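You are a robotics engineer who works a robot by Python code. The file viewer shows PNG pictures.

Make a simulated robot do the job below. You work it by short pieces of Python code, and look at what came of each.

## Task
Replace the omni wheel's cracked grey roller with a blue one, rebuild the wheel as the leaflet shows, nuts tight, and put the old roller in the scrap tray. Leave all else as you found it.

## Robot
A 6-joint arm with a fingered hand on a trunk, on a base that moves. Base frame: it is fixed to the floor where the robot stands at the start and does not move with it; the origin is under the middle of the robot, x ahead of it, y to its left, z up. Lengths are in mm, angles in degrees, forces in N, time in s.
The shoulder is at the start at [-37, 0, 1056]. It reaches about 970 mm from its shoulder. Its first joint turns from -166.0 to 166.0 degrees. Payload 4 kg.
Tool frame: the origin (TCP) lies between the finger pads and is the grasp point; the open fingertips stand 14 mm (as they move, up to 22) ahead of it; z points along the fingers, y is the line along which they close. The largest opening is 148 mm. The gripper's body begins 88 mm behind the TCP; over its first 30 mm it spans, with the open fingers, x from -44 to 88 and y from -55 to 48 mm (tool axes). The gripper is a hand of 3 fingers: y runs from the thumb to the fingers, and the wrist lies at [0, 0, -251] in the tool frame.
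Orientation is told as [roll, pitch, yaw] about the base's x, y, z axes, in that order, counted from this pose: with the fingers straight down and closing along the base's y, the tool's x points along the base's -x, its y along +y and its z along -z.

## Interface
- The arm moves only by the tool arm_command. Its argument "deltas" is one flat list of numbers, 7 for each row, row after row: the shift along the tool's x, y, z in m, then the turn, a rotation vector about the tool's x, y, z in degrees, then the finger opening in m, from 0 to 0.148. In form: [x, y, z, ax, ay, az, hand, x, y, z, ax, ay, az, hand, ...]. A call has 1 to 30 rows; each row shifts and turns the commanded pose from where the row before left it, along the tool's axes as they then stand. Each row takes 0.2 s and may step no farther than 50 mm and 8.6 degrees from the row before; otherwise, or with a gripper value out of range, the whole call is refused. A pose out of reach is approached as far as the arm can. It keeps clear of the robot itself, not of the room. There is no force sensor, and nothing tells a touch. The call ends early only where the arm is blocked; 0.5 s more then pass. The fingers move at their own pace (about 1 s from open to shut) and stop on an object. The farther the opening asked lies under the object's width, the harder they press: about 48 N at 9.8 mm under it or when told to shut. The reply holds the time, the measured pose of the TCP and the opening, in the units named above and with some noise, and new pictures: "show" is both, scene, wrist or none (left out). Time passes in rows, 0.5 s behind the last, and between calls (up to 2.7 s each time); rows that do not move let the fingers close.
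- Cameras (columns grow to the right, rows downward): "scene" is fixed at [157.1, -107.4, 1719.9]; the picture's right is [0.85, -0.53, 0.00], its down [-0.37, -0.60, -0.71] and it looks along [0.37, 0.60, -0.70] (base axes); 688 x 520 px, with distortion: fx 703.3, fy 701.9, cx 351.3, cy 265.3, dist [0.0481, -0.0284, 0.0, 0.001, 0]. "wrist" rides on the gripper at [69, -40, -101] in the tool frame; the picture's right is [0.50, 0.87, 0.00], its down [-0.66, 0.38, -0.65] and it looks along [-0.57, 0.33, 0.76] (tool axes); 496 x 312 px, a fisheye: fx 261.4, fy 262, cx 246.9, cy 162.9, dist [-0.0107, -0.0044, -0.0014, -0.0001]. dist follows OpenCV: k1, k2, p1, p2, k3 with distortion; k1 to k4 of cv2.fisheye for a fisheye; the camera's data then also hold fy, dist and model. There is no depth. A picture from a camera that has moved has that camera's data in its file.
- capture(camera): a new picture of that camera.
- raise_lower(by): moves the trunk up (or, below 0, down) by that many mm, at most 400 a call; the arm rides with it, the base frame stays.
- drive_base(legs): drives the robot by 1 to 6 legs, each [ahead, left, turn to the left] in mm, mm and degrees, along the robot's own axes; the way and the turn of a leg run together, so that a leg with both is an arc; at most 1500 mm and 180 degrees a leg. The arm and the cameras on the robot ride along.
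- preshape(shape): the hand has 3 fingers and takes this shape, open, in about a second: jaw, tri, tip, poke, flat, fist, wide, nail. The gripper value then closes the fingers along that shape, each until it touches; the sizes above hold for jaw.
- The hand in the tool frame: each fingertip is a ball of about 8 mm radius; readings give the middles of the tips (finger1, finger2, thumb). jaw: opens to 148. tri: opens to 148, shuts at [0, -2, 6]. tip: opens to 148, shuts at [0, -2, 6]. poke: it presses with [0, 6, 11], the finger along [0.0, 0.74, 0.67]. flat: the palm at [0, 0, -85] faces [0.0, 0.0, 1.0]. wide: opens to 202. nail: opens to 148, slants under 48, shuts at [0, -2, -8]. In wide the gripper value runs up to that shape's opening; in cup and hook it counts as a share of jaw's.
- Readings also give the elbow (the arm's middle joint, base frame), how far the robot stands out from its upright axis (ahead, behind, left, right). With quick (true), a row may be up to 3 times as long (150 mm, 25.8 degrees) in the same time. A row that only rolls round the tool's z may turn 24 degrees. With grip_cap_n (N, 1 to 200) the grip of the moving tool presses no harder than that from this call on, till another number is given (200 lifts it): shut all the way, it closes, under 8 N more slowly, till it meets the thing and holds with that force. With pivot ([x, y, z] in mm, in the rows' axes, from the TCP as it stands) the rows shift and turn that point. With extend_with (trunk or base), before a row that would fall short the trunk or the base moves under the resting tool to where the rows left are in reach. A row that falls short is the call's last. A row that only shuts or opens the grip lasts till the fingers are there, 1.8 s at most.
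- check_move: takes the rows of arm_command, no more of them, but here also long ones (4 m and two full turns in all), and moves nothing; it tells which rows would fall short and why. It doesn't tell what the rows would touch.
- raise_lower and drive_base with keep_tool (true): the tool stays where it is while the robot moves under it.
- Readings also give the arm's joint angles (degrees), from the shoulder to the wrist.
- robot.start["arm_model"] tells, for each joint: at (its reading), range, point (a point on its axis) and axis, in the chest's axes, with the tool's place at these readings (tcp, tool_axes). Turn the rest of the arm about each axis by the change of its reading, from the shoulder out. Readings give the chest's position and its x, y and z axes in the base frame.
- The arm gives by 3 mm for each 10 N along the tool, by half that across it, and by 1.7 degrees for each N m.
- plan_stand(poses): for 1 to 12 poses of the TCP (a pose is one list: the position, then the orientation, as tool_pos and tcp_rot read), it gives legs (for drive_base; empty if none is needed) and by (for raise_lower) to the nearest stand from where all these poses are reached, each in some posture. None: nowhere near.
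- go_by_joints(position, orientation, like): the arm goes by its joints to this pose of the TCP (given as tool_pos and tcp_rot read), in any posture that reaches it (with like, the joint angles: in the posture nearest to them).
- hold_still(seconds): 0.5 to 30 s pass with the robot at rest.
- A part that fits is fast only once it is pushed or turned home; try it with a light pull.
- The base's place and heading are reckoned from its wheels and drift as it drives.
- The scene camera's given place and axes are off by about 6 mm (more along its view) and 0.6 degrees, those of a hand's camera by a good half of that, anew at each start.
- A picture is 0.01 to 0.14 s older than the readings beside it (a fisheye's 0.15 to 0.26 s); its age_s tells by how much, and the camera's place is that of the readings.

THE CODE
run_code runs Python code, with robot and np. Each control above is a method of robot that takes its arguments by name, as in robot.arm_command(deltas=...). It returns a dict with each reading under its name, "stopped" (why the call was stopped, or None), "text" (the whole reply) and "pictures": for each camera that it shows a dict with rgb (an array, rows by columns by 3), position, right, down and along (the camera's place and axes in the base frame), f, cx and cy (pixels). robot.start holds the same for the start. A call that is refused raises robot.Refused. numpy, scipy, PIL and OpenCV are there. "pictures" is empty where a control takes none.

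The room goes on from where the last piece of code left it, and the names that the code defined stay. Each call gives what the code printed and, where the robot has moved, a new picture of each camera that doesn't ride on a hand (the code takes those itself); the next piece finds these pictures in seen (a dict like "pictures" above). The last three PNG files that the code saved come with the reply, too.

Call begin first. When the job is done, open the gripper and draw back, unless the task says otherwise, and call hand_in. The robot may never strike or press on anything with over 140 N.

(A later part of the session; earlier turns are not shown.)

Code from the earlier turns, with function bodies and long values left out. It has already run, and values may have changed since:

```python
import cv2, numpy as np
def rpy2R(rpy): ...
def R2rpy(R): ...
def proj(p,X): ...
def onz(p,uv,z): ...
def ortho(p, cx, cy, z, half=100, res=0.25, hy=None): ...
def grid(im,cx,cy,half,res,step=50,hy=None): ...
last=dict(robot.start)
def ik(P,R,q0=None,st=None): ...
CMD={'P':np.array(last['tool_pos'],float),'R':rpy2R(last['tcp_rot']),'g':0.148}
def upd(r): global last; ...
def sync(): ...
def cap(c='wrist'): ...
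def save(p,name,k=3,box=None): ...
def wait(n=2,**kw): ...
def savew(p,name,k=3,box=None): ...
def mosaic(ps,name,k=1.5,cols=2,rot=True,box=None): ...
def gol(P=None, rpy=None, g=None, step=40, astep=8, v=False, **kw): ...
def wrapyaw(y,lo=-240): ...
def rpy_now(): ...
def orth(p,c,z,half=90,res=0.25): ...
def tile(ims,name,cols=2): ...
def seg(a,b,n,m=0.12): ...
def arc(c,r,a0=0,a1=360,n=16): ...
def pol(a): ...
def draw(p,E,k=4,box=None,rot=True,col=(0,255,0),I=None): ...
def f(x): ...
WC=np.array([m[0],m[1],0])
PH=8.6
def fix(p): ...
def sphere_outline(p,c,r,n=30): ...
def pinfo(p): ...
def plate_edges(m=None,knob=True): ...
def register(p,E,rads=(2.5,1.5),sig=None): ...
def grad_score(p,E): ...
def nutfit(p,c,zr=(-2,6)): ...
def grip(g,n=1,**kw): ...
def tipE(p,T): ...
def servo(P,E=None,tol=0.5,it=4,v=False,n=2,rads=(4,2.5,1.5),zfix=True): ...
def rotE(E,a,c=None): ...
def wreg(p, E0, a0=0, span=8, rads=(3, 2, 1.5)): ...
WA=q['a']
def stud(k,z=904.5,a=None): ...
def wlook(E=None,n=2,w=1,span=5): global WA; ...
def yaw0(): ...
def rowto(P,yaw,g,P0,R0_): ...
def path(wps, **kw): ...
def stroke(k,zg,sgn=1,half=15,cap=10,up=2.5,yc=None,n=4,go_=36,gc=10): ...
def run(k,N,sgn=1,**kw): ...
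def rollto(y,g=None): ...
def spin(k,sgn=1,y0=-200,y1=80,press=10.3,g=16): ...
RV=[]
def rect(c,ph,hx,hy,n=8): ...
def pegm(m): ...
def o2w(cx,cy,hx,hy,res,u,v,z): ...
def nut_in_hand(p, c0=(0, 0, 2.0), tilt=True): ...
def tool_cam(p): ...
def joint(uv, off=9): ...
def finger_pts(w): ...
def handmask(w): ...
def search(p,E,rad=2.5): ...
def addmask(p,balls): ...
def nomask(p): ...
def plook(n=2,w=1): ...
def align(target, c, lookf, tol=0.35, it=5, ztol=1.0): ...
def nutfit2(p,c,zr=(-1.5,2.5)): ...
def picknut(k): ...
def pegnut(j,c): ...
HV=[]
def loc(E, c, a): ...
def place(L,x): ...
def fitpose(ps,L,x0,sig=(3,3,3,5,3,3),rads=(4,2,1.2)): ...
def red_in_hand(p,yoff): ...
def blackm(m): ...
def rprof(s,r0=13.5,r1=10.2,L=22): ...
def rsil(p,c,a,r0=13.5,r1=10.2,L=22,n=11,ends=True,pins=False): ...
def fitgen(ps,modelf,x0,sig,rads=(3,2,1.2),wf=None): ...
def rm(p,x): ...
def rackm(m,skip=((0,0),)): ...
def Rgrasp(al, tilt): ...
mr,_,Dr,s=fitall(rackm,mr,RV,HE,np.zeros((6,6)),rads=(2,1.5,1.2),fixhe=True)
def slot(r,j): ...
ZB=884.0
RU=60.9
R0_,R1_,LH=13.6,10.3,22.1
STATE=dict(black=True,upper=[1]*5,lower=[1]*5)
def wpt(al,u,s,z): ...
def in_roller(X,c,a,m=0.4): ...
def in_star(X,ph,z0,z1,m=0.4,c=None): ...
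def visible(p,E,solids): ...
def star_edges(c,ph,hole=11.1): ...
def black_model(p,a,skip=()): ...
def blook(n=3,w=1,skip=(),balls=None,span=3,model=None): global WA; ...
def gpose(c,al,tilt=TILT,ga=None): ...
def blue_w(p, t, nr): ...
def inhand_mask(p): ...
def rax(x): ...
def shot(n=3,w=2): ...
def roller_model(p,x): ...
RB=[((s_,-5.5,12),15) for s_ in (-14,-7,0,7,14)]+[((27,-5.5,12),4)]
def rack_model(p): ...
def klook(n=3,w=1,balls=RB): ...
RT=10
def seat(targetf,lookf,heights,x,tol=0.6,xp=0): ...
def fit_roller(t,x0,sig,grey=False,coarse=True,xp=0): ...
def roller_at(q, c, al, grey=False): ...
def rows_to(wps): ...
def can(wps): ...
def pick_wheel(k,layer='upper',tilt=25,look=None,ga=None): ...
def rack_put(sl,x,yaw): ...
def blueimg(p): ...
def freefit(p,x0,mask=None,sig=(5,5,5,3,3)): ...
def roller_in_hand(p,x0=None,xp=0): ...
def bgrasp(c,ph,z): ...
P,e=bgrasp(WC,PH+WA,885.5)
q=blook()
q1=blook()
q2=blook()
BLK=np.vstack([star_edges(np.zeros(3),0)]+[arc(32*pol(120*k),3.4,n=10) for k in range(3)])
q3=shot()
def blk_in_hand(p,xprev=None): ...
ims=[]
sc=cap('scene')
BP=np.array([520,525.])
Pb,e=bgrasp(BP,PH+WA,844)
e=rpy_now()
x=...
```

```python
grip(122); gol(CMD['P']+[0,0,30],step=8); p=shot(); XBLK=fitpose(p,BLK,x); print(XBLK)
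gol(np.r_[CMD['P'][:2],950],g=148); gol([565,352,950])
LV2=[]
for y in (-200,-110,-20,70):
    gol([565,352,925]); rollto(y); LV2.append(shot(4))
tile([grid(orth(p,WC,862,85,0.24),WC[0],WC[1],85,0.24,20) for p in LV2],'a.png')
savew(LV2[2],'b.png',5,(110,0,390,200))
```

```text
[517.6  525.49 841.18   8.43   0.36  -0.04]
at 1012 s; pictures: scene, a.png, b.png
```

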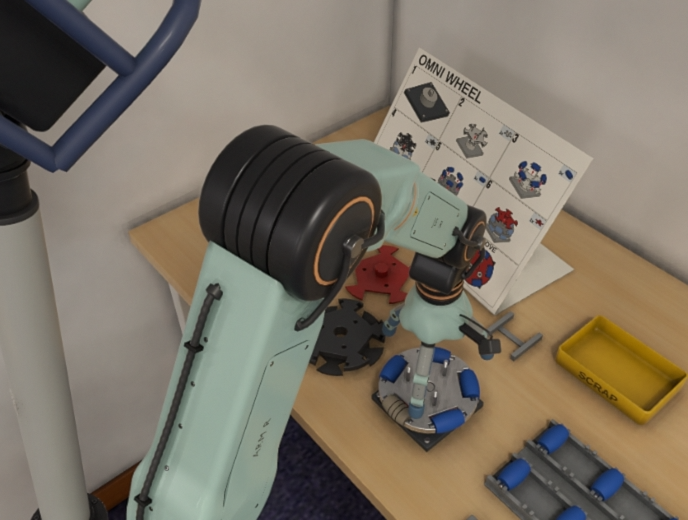

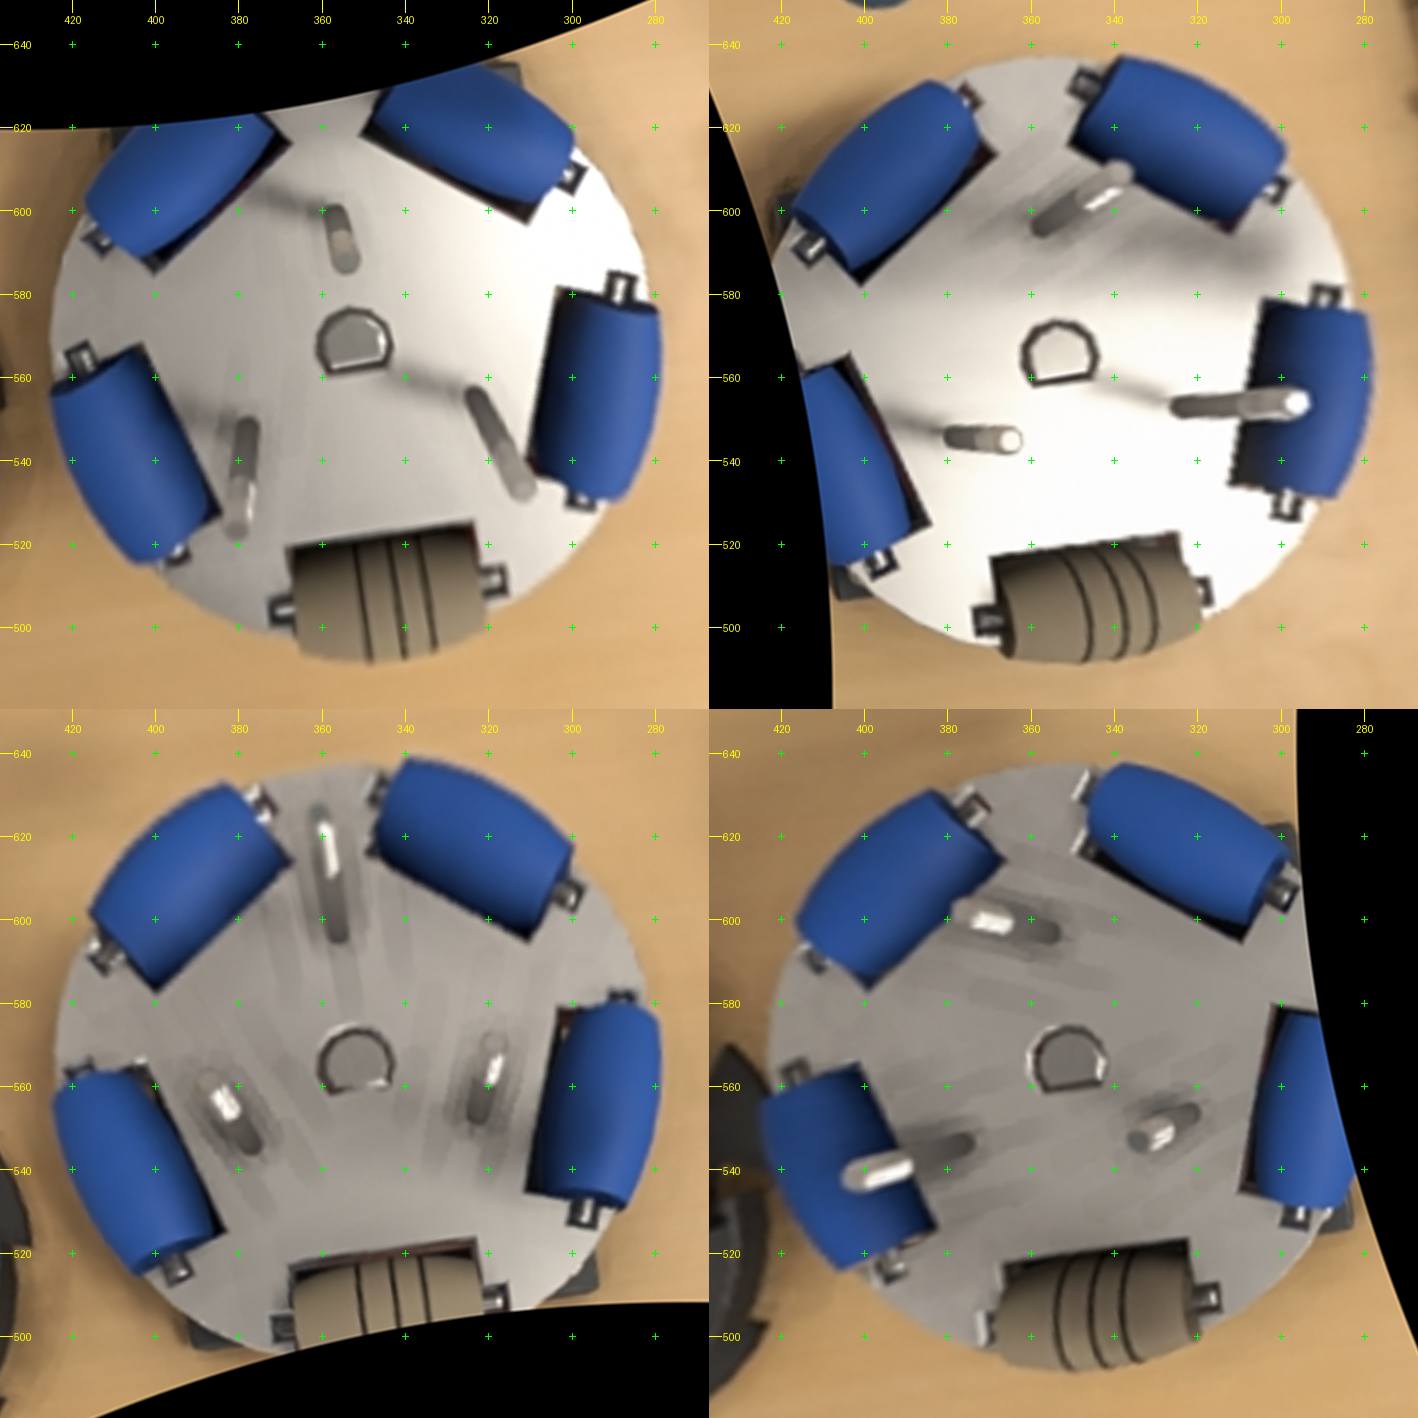

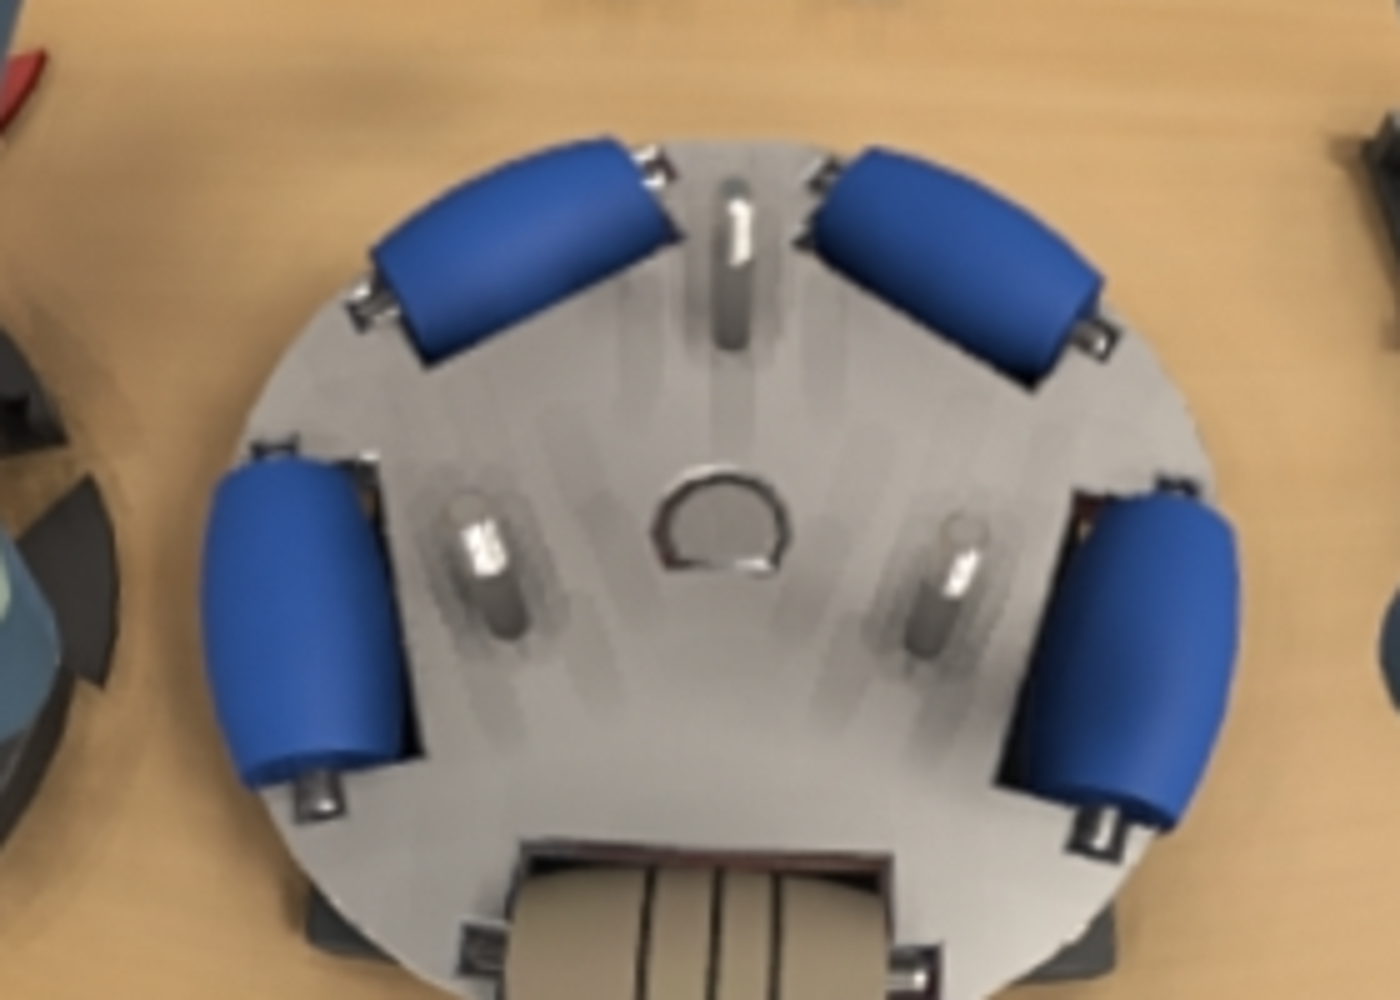

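```python
ZS=861.8; ZL=ZS-2.9
def silver_model(p,a,skip=(),x=None):
    ph=PH+a+36; c=np.r_[WC[:2],ZS]; sol=[lambda X: in_star(X,ph,ZS-10,ZS)]
    E=[star_edges(c,ph,hole=None)]
    for k in range(5):
        u=pol(ph+72*k); v=pol(ph+72*k+90)
        for s_ in (-1,1): E+=[seg(c+57.4*u+s_*29.3*v,c+64.4*u+s_*29.3*v,2,0.3),seg(c+57.4*u+s_*24.5*v,c+57.4*u+s_*29.3*v,2,0.3),seg(c+64.4*u+s_*24.5*v,c+64.4*u+s_*29.3*v,2,0.3)]
        if STATE['lower'][k]:
            cc=wpt(ph+72*k,RU,0,ZL); ax=pol(ph+72*k+90); sol.append(lambda X,c=cc,ax=ax: in_roller(X,c,ax))
            if k not in skip: E.append(rsil(p,cc,ax,R0_,R1_,LH,n=7,ends=False))
    E=np.vstack(E); E=E[visible(p,E,sol)]
    return rotE(E,-a)
for p in LV2:
    q=wreg(p,silver_model(p,WA),WA,3); print(q['d'],q['a'])
draw(q,rotE(silver_model(p,q['a']),q['a']),4,(110,0,390,200)).save('a.png')
def slook(n=3,w=1,skip=(),balls=None,span=3): return blook(n,w,skip,balls,span,model=silver_model)
al=PH+WA+180
for tl in (28,24,20):
    P,e=gpose(wpt(al,RU,0,ZL),al,tl); top=np.r_[P[:2],930]; print(tl,ik(P,rpy2R(e),q0=[-20,10,0,130,0,20,20]),ik(top,rpy2R(e),q0=[-20,10,0,130,0,20,20]),can([(top,[0,0,e[2]]),(top,e),(P,e)]))
p=HV[3]; grid(ortho(p,840,250,858,90,0.3,120),840,250,90,0.3,20,120).save('b.png')
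```

```text
[-1.3  -0.13  1.17 -0.02  0.01  0.  ] -0.8836587552096931
[ 0.37  0.01  1.78 -0.03 -0.01  0.  ] -0.9663376044187668
[-0.66  0.18  1.7   0.   -0.   -0.  ] -0.8279065819505119
[0.26 0.41 1.67 0.02 0.02 0.  ] -0.9967844075485434
would fall short: row 10 (row 10: joint 3 at its end (1 is at the shoulder); short by 50.0 mm and 0.0 degrees; the last pose is in reach with the trunk moved by -50.0 mm; with extend_with the robot looks for a place from which the rows are in reach)
fingertips at the last pose, as now bent (base frame): [[532.0, 420.0, 883.0], [554.0, 279.0, 883.0], [436.0, 333.0, 825.0]]
28 (array([ -25.22,    4.86,    0.  ,  147.  , -113.69,   15.04,  131.77]), np.float64(7.260021017360054)) (array([-26.14,  -6.61,   0.  , 146.49, -73.25,  14.81,  90.42]), np.float64(4.1594599177785417e-13)) False
24 (array([ -23.97,    4.43,    0.  ,  146.11, -103.17,   12.09,  120.2 ]), np.float64(3.1537956966642294e-13)) (array([-24.9 ,  -5.94,   0.  , 143.5 , -50.39,  16.  ,  66.83]), np.float64(2.952128482985463e-13)) True
20 (array([-22.89,   4.72,   0.  , 143.16, -70.6 ,  10.69,  86.82]), np.float64(2.0853556129315666e-13)) (array([-23.74,  -4.94,   0.  , 140.44, -33.69,  19.13,  49.51]), np.float64(1.2214852344824721e-12)) True
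at 1012 s; pictures: scene, a.png, b.png
```

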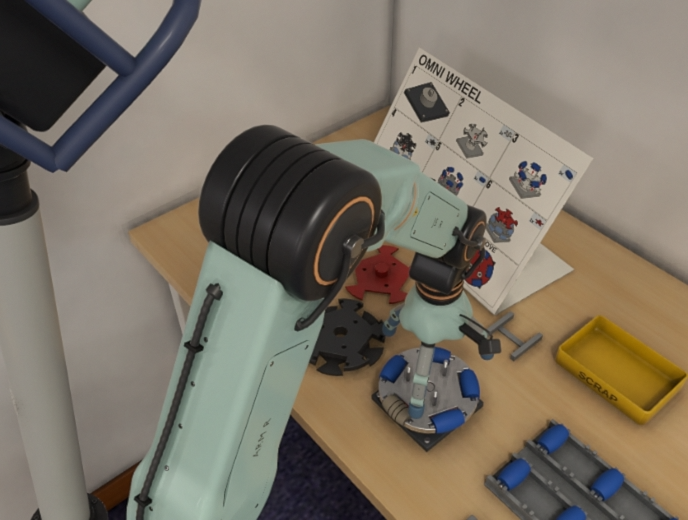

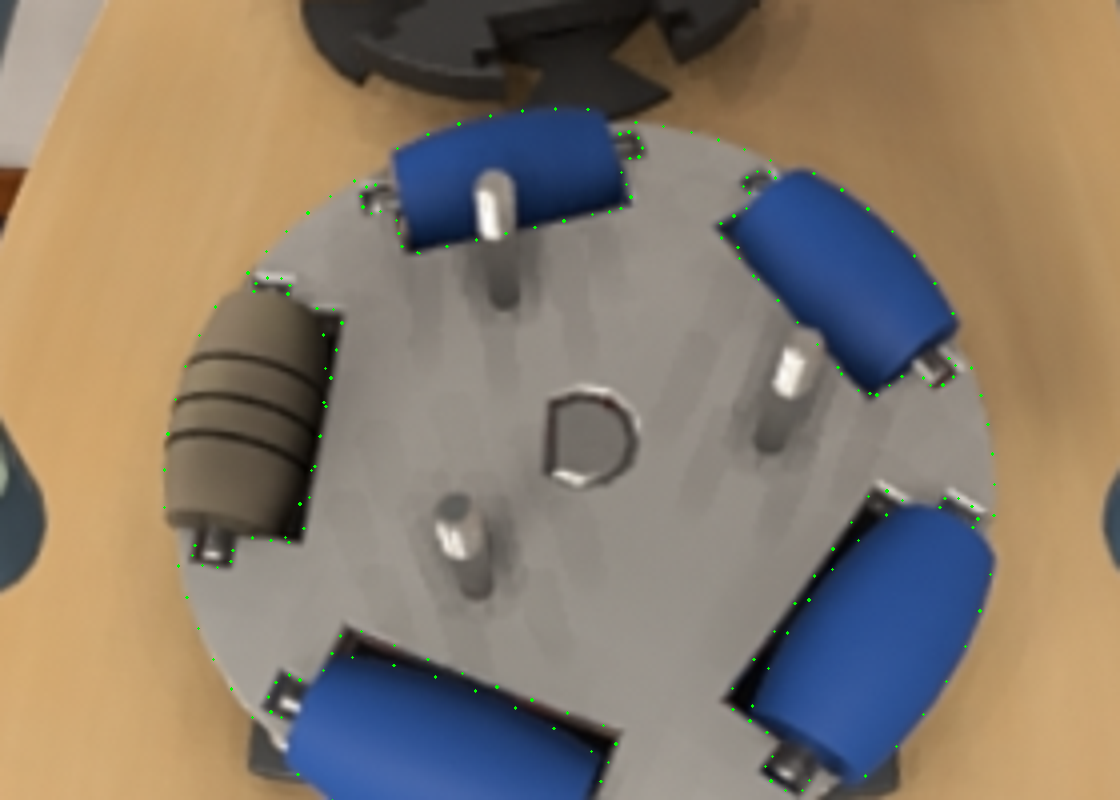

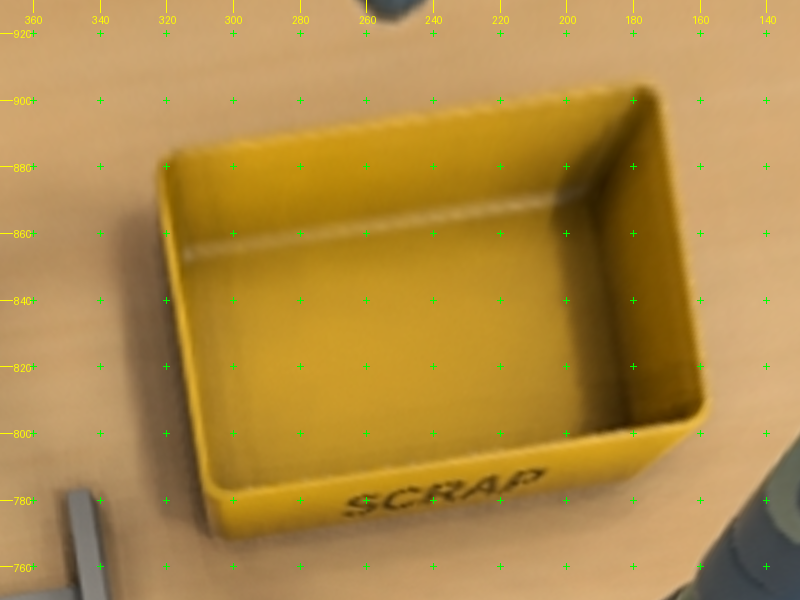

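```python
ZS=860.5; ZL=ZS-2.9; ZB=883.2; ZU=ZB-2.9
TR=[HV[0],HV[3],RV[0],RV[4]]
best=max((np.mean([grad_score(p_,(lambda E: E[(lambda uv: (uv[:,0]>3)&(uv[:,0]<492)&(uv[:,1]>3)&(uv[:,1]<290))(proj(p_,E[:,:3]))])(rect(onz(HV[3],proj(HV[3],[843,241,858]),z),8.6,50*(HV[3]['position'][2]-z)/(HV[3]['position'][2]-858),75*(HV[3]['position'][2]-z)/(HV[3]['position'][2]-858),12))) for p_ in TR]),z) for z in np.arange(845,872,1.0)); print(best,onz(HV[3],proj(HV[3],[843,241,858]),best[1]))
GREY=True
x,I1=pick_wheel(2,'lower',tilt=23,look=slook,ga=np.array([0,-5.5,10.6])); I1.save('a.png')
```

```text
(np.float32(5.588011), np.float64(852.0)) [848.13 239.2  852.  ]
pre [-0.86  0.24  3.89] -0.8415318301340616
at [0.18 0.3  1.63] -0.9179461522684849 [[26.9, 16.3, 6.6], [-27.0, 15.6, 5.2], [-0.2, -31.9, 6.3]]
closed [-0.74 -0.13  0.47] -1.03748449575856 32.8 [[18.7, 11.7, 5.2], [-19.4, 11.0, 4.6], [-0.5, -22.7, 6.1]]
in hand [-0.87 -7.29 12.49 -0.76 -0.57] 27.6
at 1029 s; pictures: scene, a.png
```

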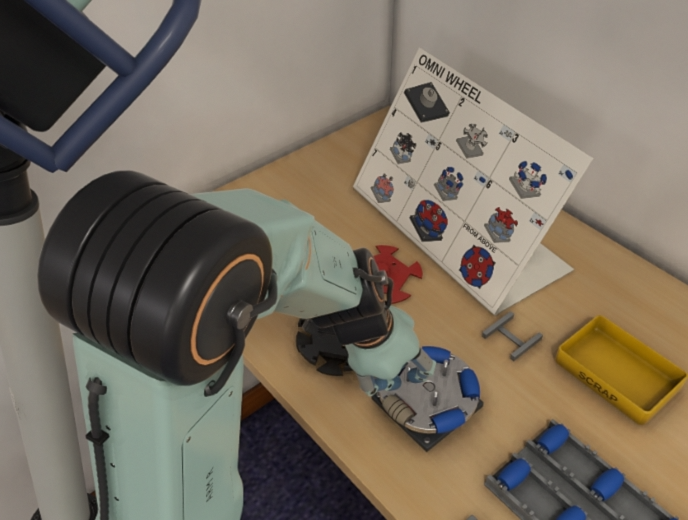

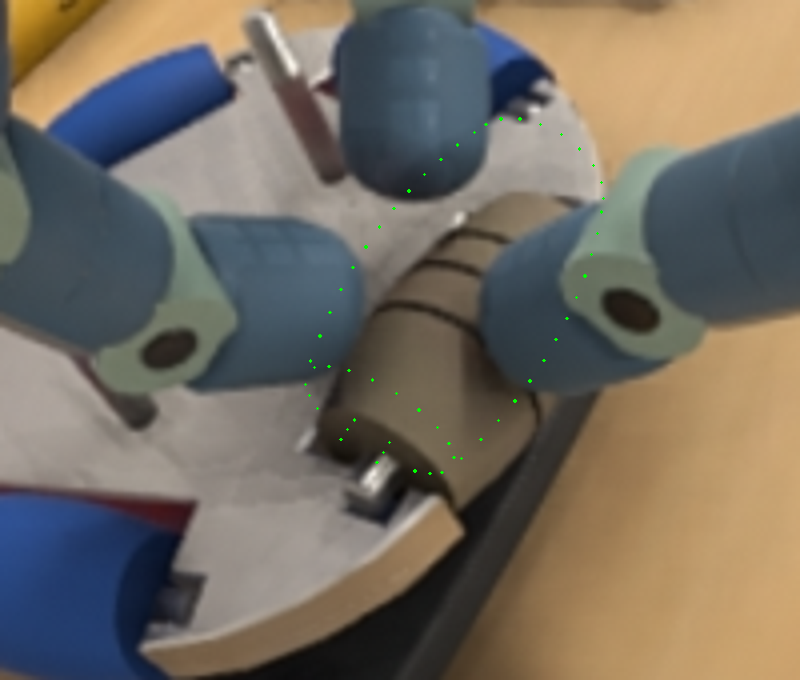

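```python
STATE['lower'][2]=1; grip(48)
al=PH+WA+180; P,e=gpose(wpt(al,RU,0,ZL),al,23); gol(P+[0,0,30],step=15); q=slook(skip=(2,)); r,I=roller_at(q,wpt(PH+WA+180,RU,0,ZL),PH+WA+270,grey=True); print(r,WA,q['d']); 
save(cap('scene'),'b.png',5,(360,320,500,460)); I.save('a.png')
```

```text
[-0.58  0.17  0.1   1.51  0.53] -0.4668531769021114 [-1.03 -0.14 -0.69 -0.02  0.    0.  ]
at 1031 s; pictures: scene, b.png, a.png
```

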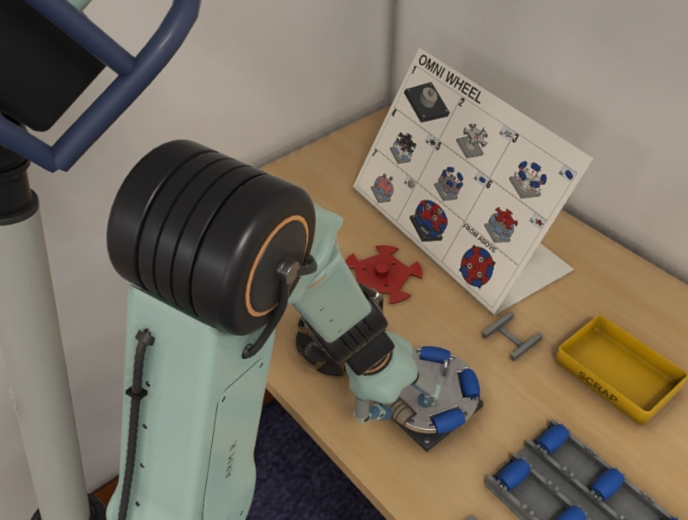

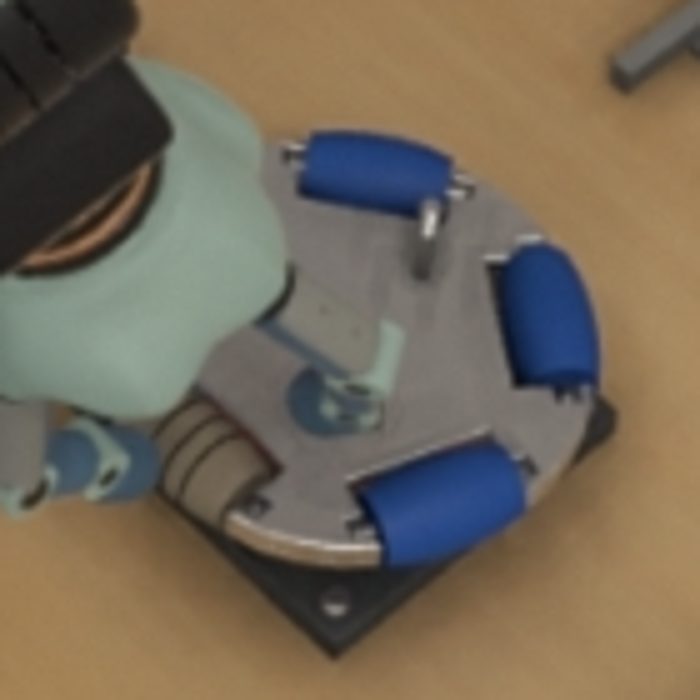

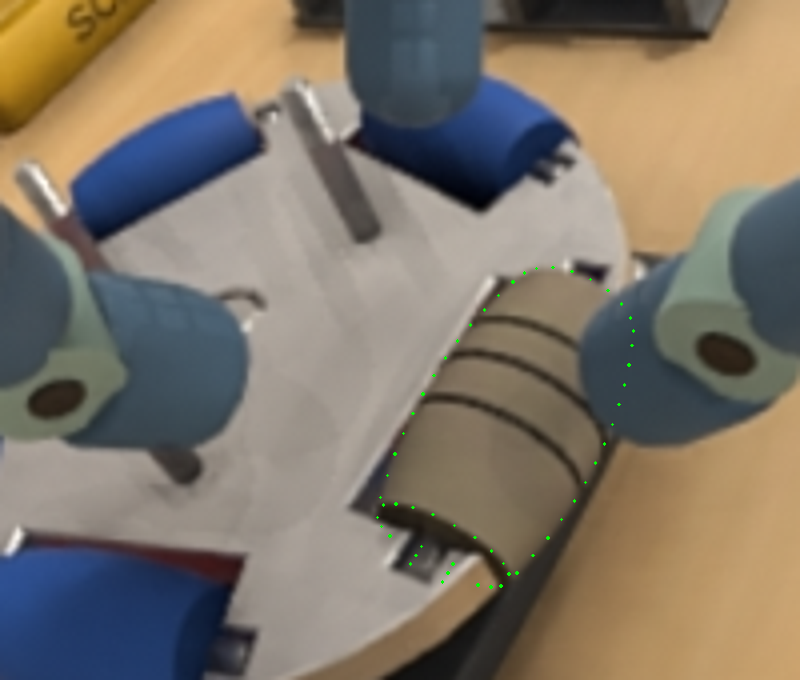

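```python
gol(np.r_[CMD['P'][:2]+[40,0],960],[0,0,rpy_now()[2]])
r=upd(robot.raise_lower(by=-80,keep_tool=True)); print(r['text']); sync(); wait(2); sync()
al=PH+WA+180
for tl in (36,32,28):
    P,e=gpose(wpt(al,RU,0,ZL),al,tl); top=np.r_[P[:2],950]; print(tl,ik(P,rpy2R(e),q0=[-20,0,0,130,-40,20,60]),ik(top,rpy2R(e),q0=[-20,0,0,130,-40,20,60]),can([(top,[0,0,e[2]]),(top,e),(P,e)]))
print(ik([848,239,900],rpy2R([0,0,8])))
```

```text
time: 1034.3
tool_pos: [546.8, 343.7, 959.3]
tcp_rot: [-0.1, -0.5, -82.1]
grip_width: 46.5
shape: jaw
fingertips: [[27.9, 16.5, 5.5], [-26.6, 15.7, 6.1], [-0.7, -32.0, 6.4]]
joint angles: [-18.3, -2.2, 0.0, 109.8, -4.5, 61.5, 16.9]
elbow: [252.7, 213.8, 1345.7]
trunk travel left (down, up): [-128.0, 189.0]
robot x, y, heading: [194.4, 202.7, 4.6]
stands out: [418.0, 317.0, 338.0, 260.0]
chest position: [127.9, 195.9, 986.1]
chest axes: [[0.9759, 0.0779, -0.2039], [-0.0795, 0.9968, 0.0], [0.2032, 0.0162, 0.979]]
would fall short: row 4, 5 (row 4: joint 3 at its end (1 is at the shoulder); short by 11.0 mm and 0.0 degrees; the last pose is in reach with the trunk moved by -100.0 mm; with extend_with the robot looks for a place from which the rows are in reach)
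fingertips at the last pose, as now bent (base frame): [[517.0, 374.0, 874.0], [525.0, 320.0, 874.0], [483.0, 341.0, 846.0]]
36 (array([-30.26,  -9.93,   0.  , 147.  , -83.57,  20.28, 102.69]), np.float64(15.907273540386575)) (array([-32.36, -23.32,   0.  , 144.57, -56.57,  25.91,  73.58]), np.float64(1.0009643516141894e-13)) False
would fall short: row 5 (row 5: joint 3 at its end (1 is at the shoulder); short by 21.0 mm and 0.0 degrees; the last pose is in reach with the trunk moved by -50.0 mm; with extend_with the robot looks for a place from which the rows are in reach)
fingertips at the last pose, as now bent (base frame): [[518.0, 374.0, 873.0], [526.0, 320.0, 873.0], [482.0, 341.0, 847.0]]
32 (array([-28.65, -10.5 ,   0.  , 147.  , -77.52,  18.07,  95.55]), np.float64(5.345261179162418)) (array([-30.71, -22.23,   0.  , 141.57, -44.45,  27.59,  60.94]), np.float64(1.9294172122325268e-13)) False
28 (array([-27.23, -10.46,   0.  , 145.53, -63.7 ,  17.27,  80.88]), np.float64(2.950450393312114e-13)) (array([-29.14, -20.87,   0.  , 138.54, -34.49,  30.26,  50.53]), np.float64(2.5218004082439448e-12)) True
(array([  1.27,  48.9 ,   0.  ,  32.25,   0.26,  87.1 , -94.71]), np.float64(3.688451108201138e-12))
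at 1035 s; pictures: scene
```

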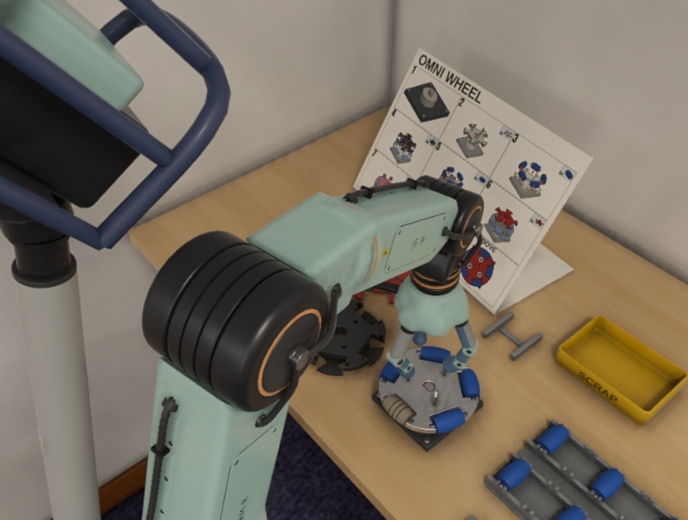

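```python
r=upd(robot.raise_lower(by=-55,keep_tool=True)); print(r['stopped'],r['chest position'],r['stands out']); sync(); wait(2); sync()
k=2; tl=32; ga=np.array([0,-5.5,9.3])
def tp():
    al=PH+WA+180; return gpose(wpt(al,RU,0,ZL),al,tl,ga)
P,e=tp(); top=np.r_[P[:2],930]; print(ik(P,rpy2R(e),q0=[-20,0,0,130,-40,20,60]))
assert can([(top,e),(P,e)])
gol(top,e,g=52); gol(P+[0,0,22],step=15); q=slook(span=5); print(q['d'],WA)
P,e=tp(); gol(P+[0,0,6],e,step=6); q=slook(); P,e=tp(); print('pre',q['P']-P,q['d'],WA)
gol(P+[0,0,1.0],e); q=slook(skip=(k,)); P,e=tp(); print('at',q['P']-P,WA,last['fingertips']); qa=q
gol(P,e); grip(15,3,grip_cap_n=9); q4=slook(skip=(k,),balls=RB); print('closed',q4['P']-P,WA,last['grip_width'],last['fingertips'])
gol(CMD['P']+[0,0,1.5]); wait(2); gol(CMD['P']+[0,0,2.5],step=1); q5=slook(skip=(k,),balls=RB); print('up',q5['P']-P,WA,last['grip_width'],last['fingertips'])
mosaic([qa,q4,q5],'a.png',3.8,2,box=(150,30,350,200))
```

```text
None [136.2, 197.9, 926.9] [415.0, 316.0, 338.0, 260.0]
(array([-31.58, -22.09,   0.  , 144.85, -52.99,  25.39,  70.3 ]), np.float64(4.130063204994902e-13))
[-0.49 -0.32 -0.92  0.01 -0.01 -0.  ] -0.2641412473349385
pre [ 0.92 -0.3   4.59] [-0.55  0.34 -1.28  0.03  0.    0.  ] -0.5765350975424991
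at [-0.57 -0.58  1.55] -0.35759212694446 [[28.0, 16.7, 5.8], [-29.4, 17.0, 6.2], [-0.1, -34.4, 6.1]]
closed [-0.67  0.36  0.39] -0.5318357696564701 32.6 [[18.0, 11.5, 4.8], [-18.1, 11.9, 3.5], [0.6, -23.0, 5.5]]
up [-0.41  0.32  4.03] -0.6040365042259311 32.2 [[17.5, 10.7, 5.0], [-18.5, 10.8, 5.2], [0.1, -23.1, 6.7]]
at 1046 s; pictures: scene, a.png
```

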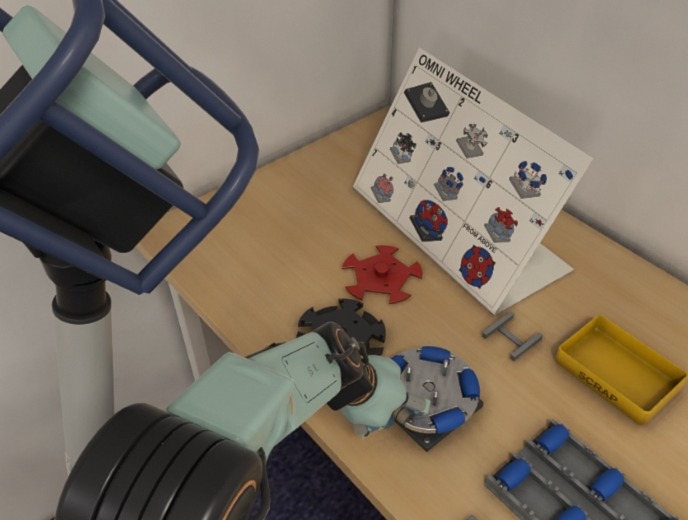

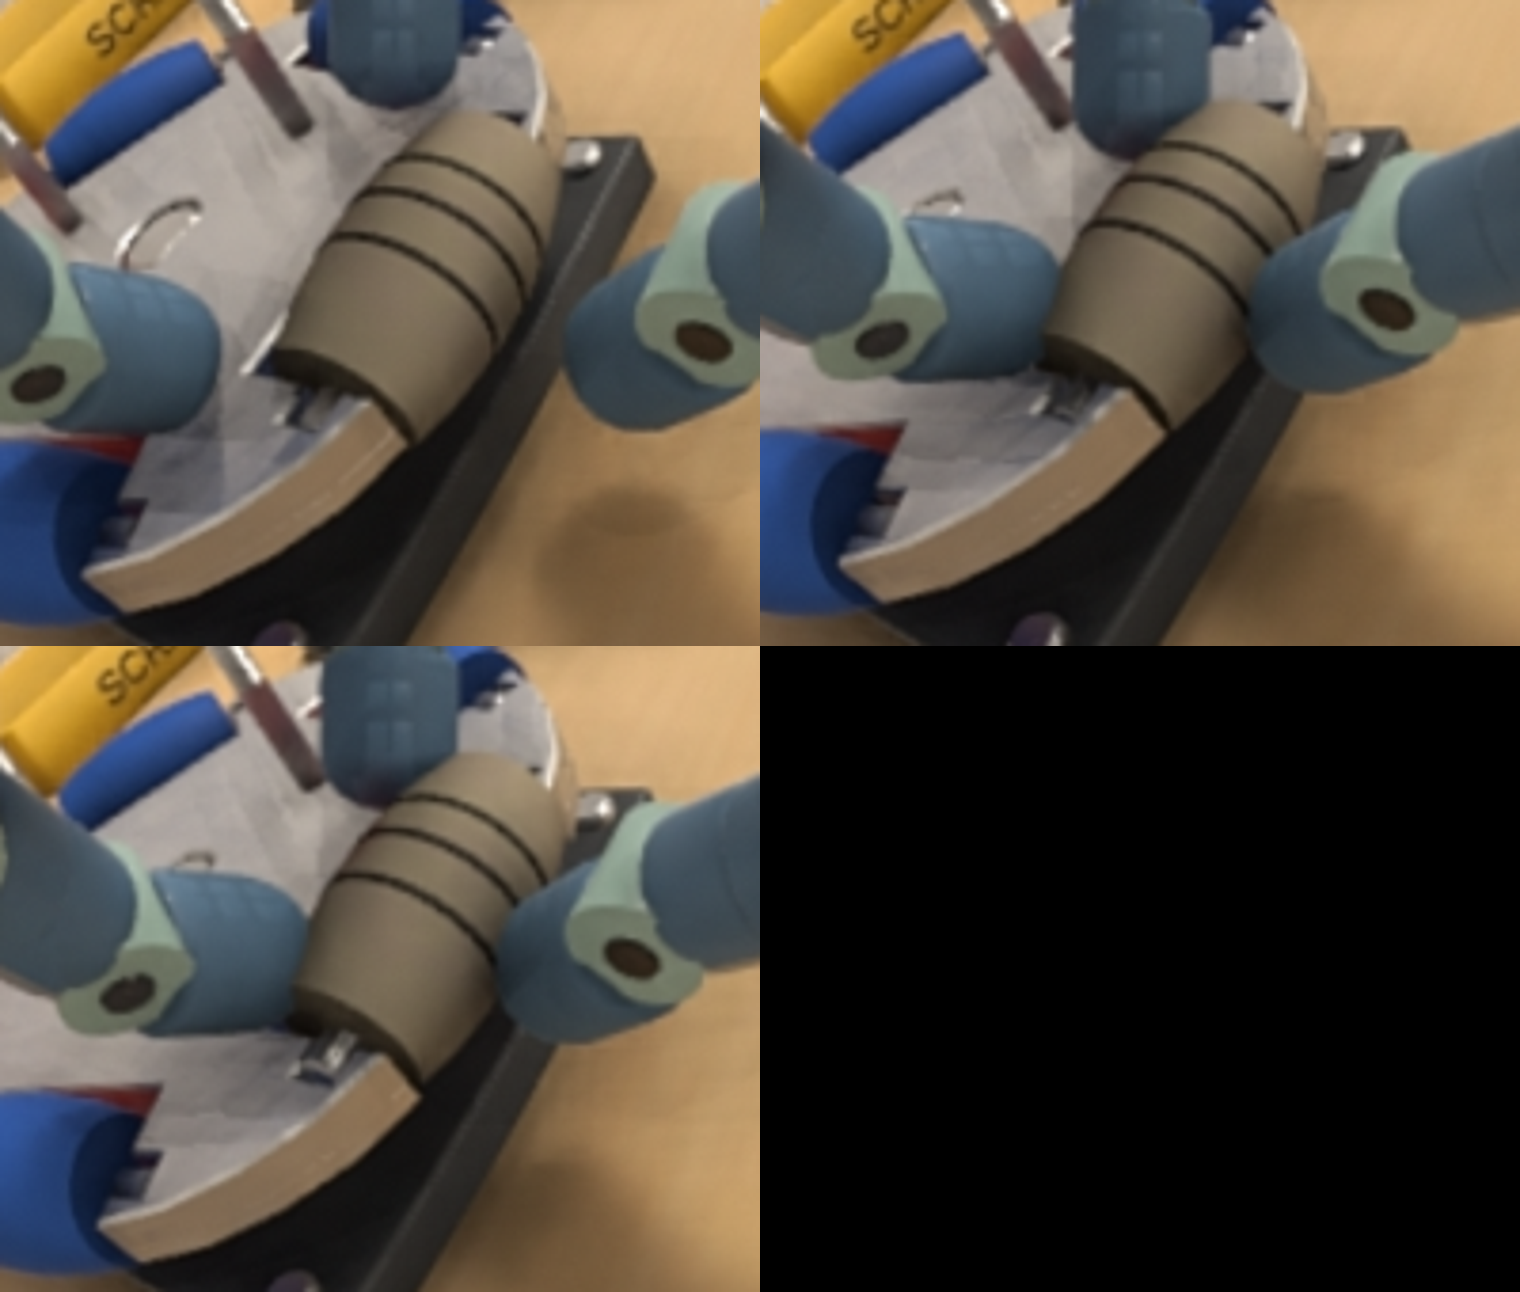

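```python
ims=[]
for dz in (5,10):
    gol(CMD['P']+[0,0,dz],step=1.5); p=shot(); x,t=roller_in_hand(p); print(x,last['grip_width'],last['fingertips']); ims.append(draw(t,roller_model(t,x),4,(150,30,350,200)))
tile(ims,'a.png')
```

```text
[-0.34 -6.08 10.86 -0.3  -0.56] 32.5 [[17.5, 10.7, 5.0], [-18.5, 10.8, 5.2], [0.1, -23.1, 6.7]]
[ 0.01 -6.33 10.57 -0.4  -1.13] 32.2 [[17.5, 10.7, 5.0], [-19.0, 10.8, 5.3], [0.1, -23.1, 6.7]]
at 1050 s; pictures: scene, a.png
```

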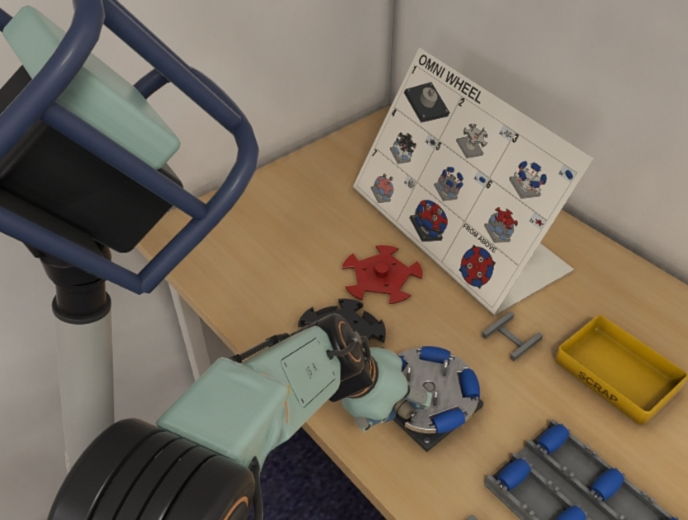

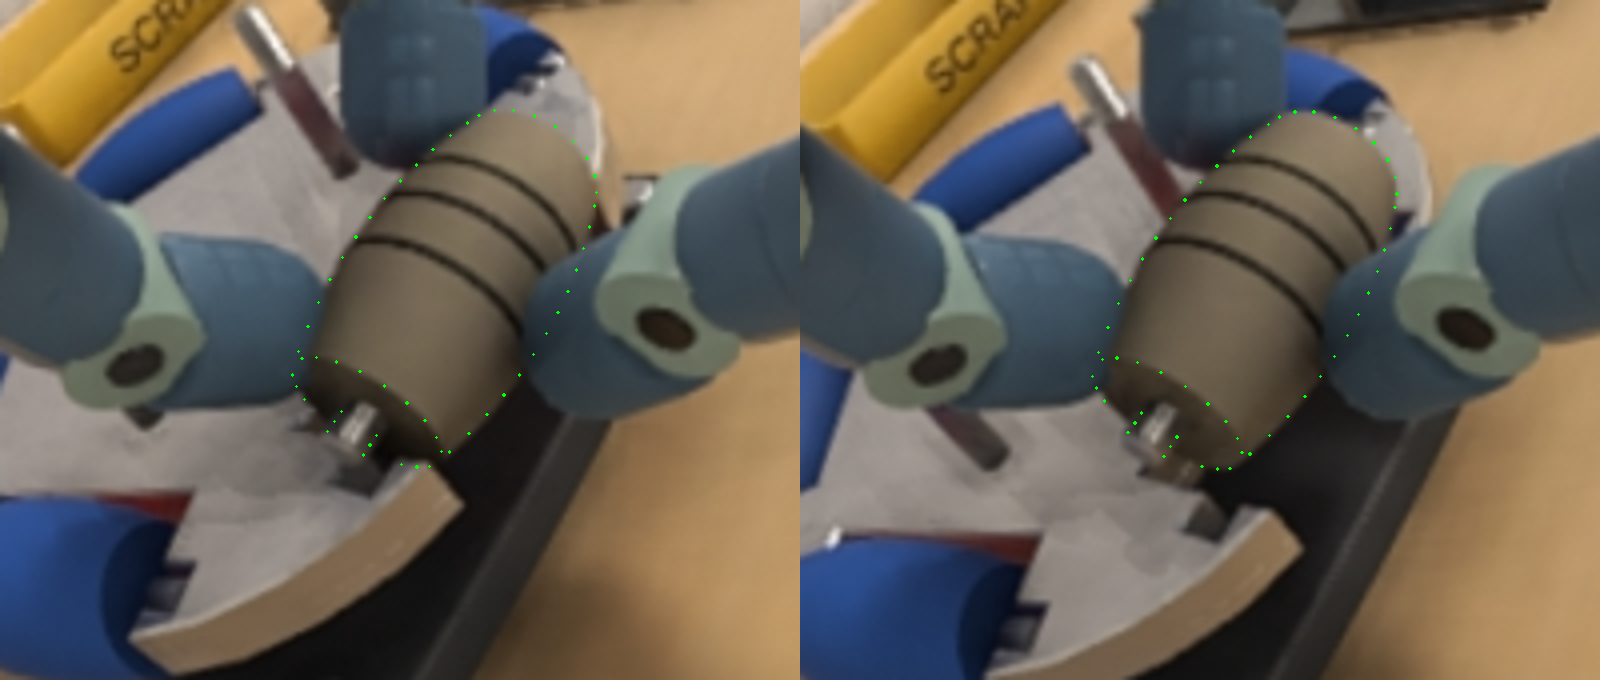

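```python
STATE['lower'][2]=0
gol(np.r_[CMD['P'][:2],940],step=12)
e2=[0,-7,8.6]; TRC=np.array([846,241.])
assert can([([600,320,945],[0,0,-40]),([750,270,925],e2),(np.r_[TRC,890],e2),(np.r_[TRC,848],e2)])
gol([600,320,945],[0,0,-40],step=20); gol([750,270,925],e2,step=20); gol(np.r_[TRC,892],step=15)
p=shot(); x,t=roller_in_hand(p); print(x,p['P'])
draw(p,np.vstack([rect([848.1,239.2,852],8.6,51.7,77.5,30)]),3).save('a.png')
```

```text
[-0.43 -6.18 11.38 -0.5  -1.49] [846.86 242.3  891.8 ]
at 1058 s; pictures: scene, a.png
```

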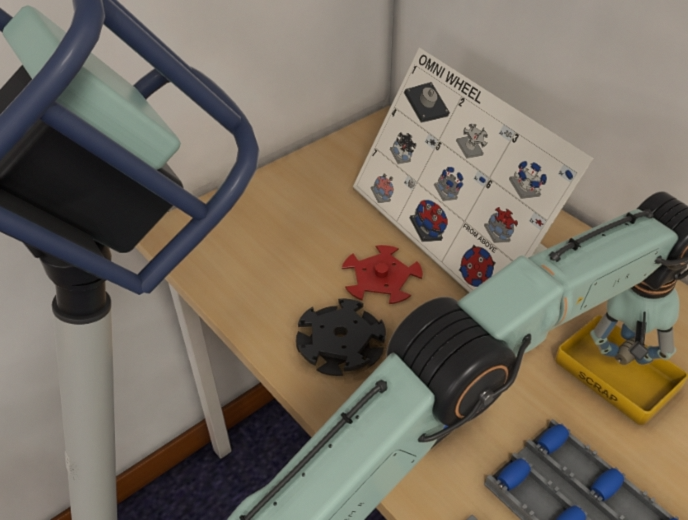

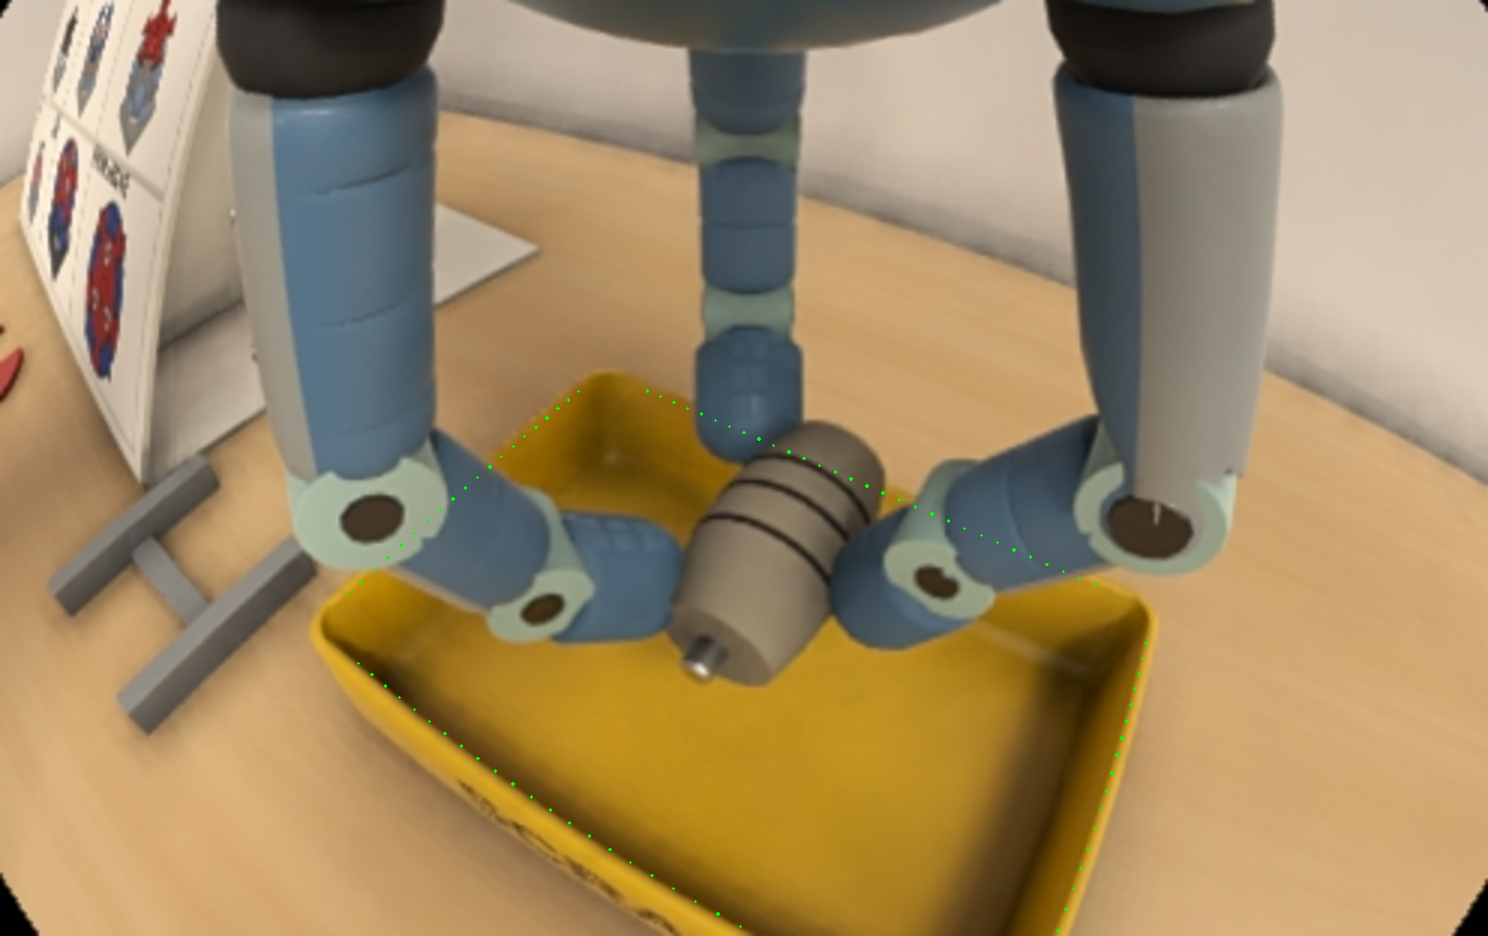

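```python
xg=np.array([-0.3,-6.2,11.2,-0.4,-1.2])
gol([760,200,925],step=20); sl=(1,5); e=[RT,0,mr[2]]
assert can([(np.r_[slot(*sl)[:2],925],e),(slot(*sl),e)])
gol(np.r_[slot(*sl)[:2],925],e,step=25); gol(slot(*sl)+[0,0,35],step=20); q=klook(); print(q['d'],roller_in_hand(q)[0])
ims=[]
for h in (14.5,14.5,10,6,3,1):
    gol(slot(*sl)+[0,0,h]-CMD['R']@xg[:3],step=3); q=klook(); x,t=roller_in_hand(q); e_=q['P']+q['R']@xg[:3]-slot(*sl); print(h,e_@pol(mr[2]),e_@pol(mr[2]+90),e_[2],x,q['d'][:3])
    ims.append(draw(t,roller_model(t,xg),I=draw(q,q['E'],4,(150,30,350,200)),k=4,box=(150,30,350,200),col=(255,255,0)))
    if np.linalg.norm(x[:3]-xg[:3])>3: print('check'); break
tile(ims[-2:],'a.png')
```

```text
[-0.42  0.52 -1.05 -0.02 -0.01 -0.02] [-0.46 -6.26 11.5  -0.58 -1.02]
14.5 0.5815130981292704 -0.7262617066010498 16.00605515565485 [-0.39 -6.31 11.4  -0.63 -1.05] [ 0.24  0.53 -0.31]
14.5 -0.7970688481344925 0.27339069290524476 14.1588504379298 [-0.36 -6.29 11.33 -0.74 -1.07] [-0.16  0.01  0.46]
10 0.1118987242525307 -0.516638937638544 10.27285465709599 [-0.38 -6.37 11.24 -0.71 -0.98] [-0.34  0.44 -0.14]
6 0.5064149136492081 0.4135265784720309 5.910373525436398 [-0.43 -6.4  11.19 -0.57 -0.82] [ 0.15  0.08 -0.13]
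3 -0.49752790428598465 -0.4715075935564856 3.0653774822056903 [-0.41 -6.34 11.05 -0.22 -0.95] [-0.05  0.15  0.63]
1 0.040534939095239225 0.1375901586852958 0.9746356326031673 [-0.44 -6.3  11.26 -0.28 -0.83] [ 0.8   0.01 -0.56]
at 1070 s; pictures: scene, a.png
```

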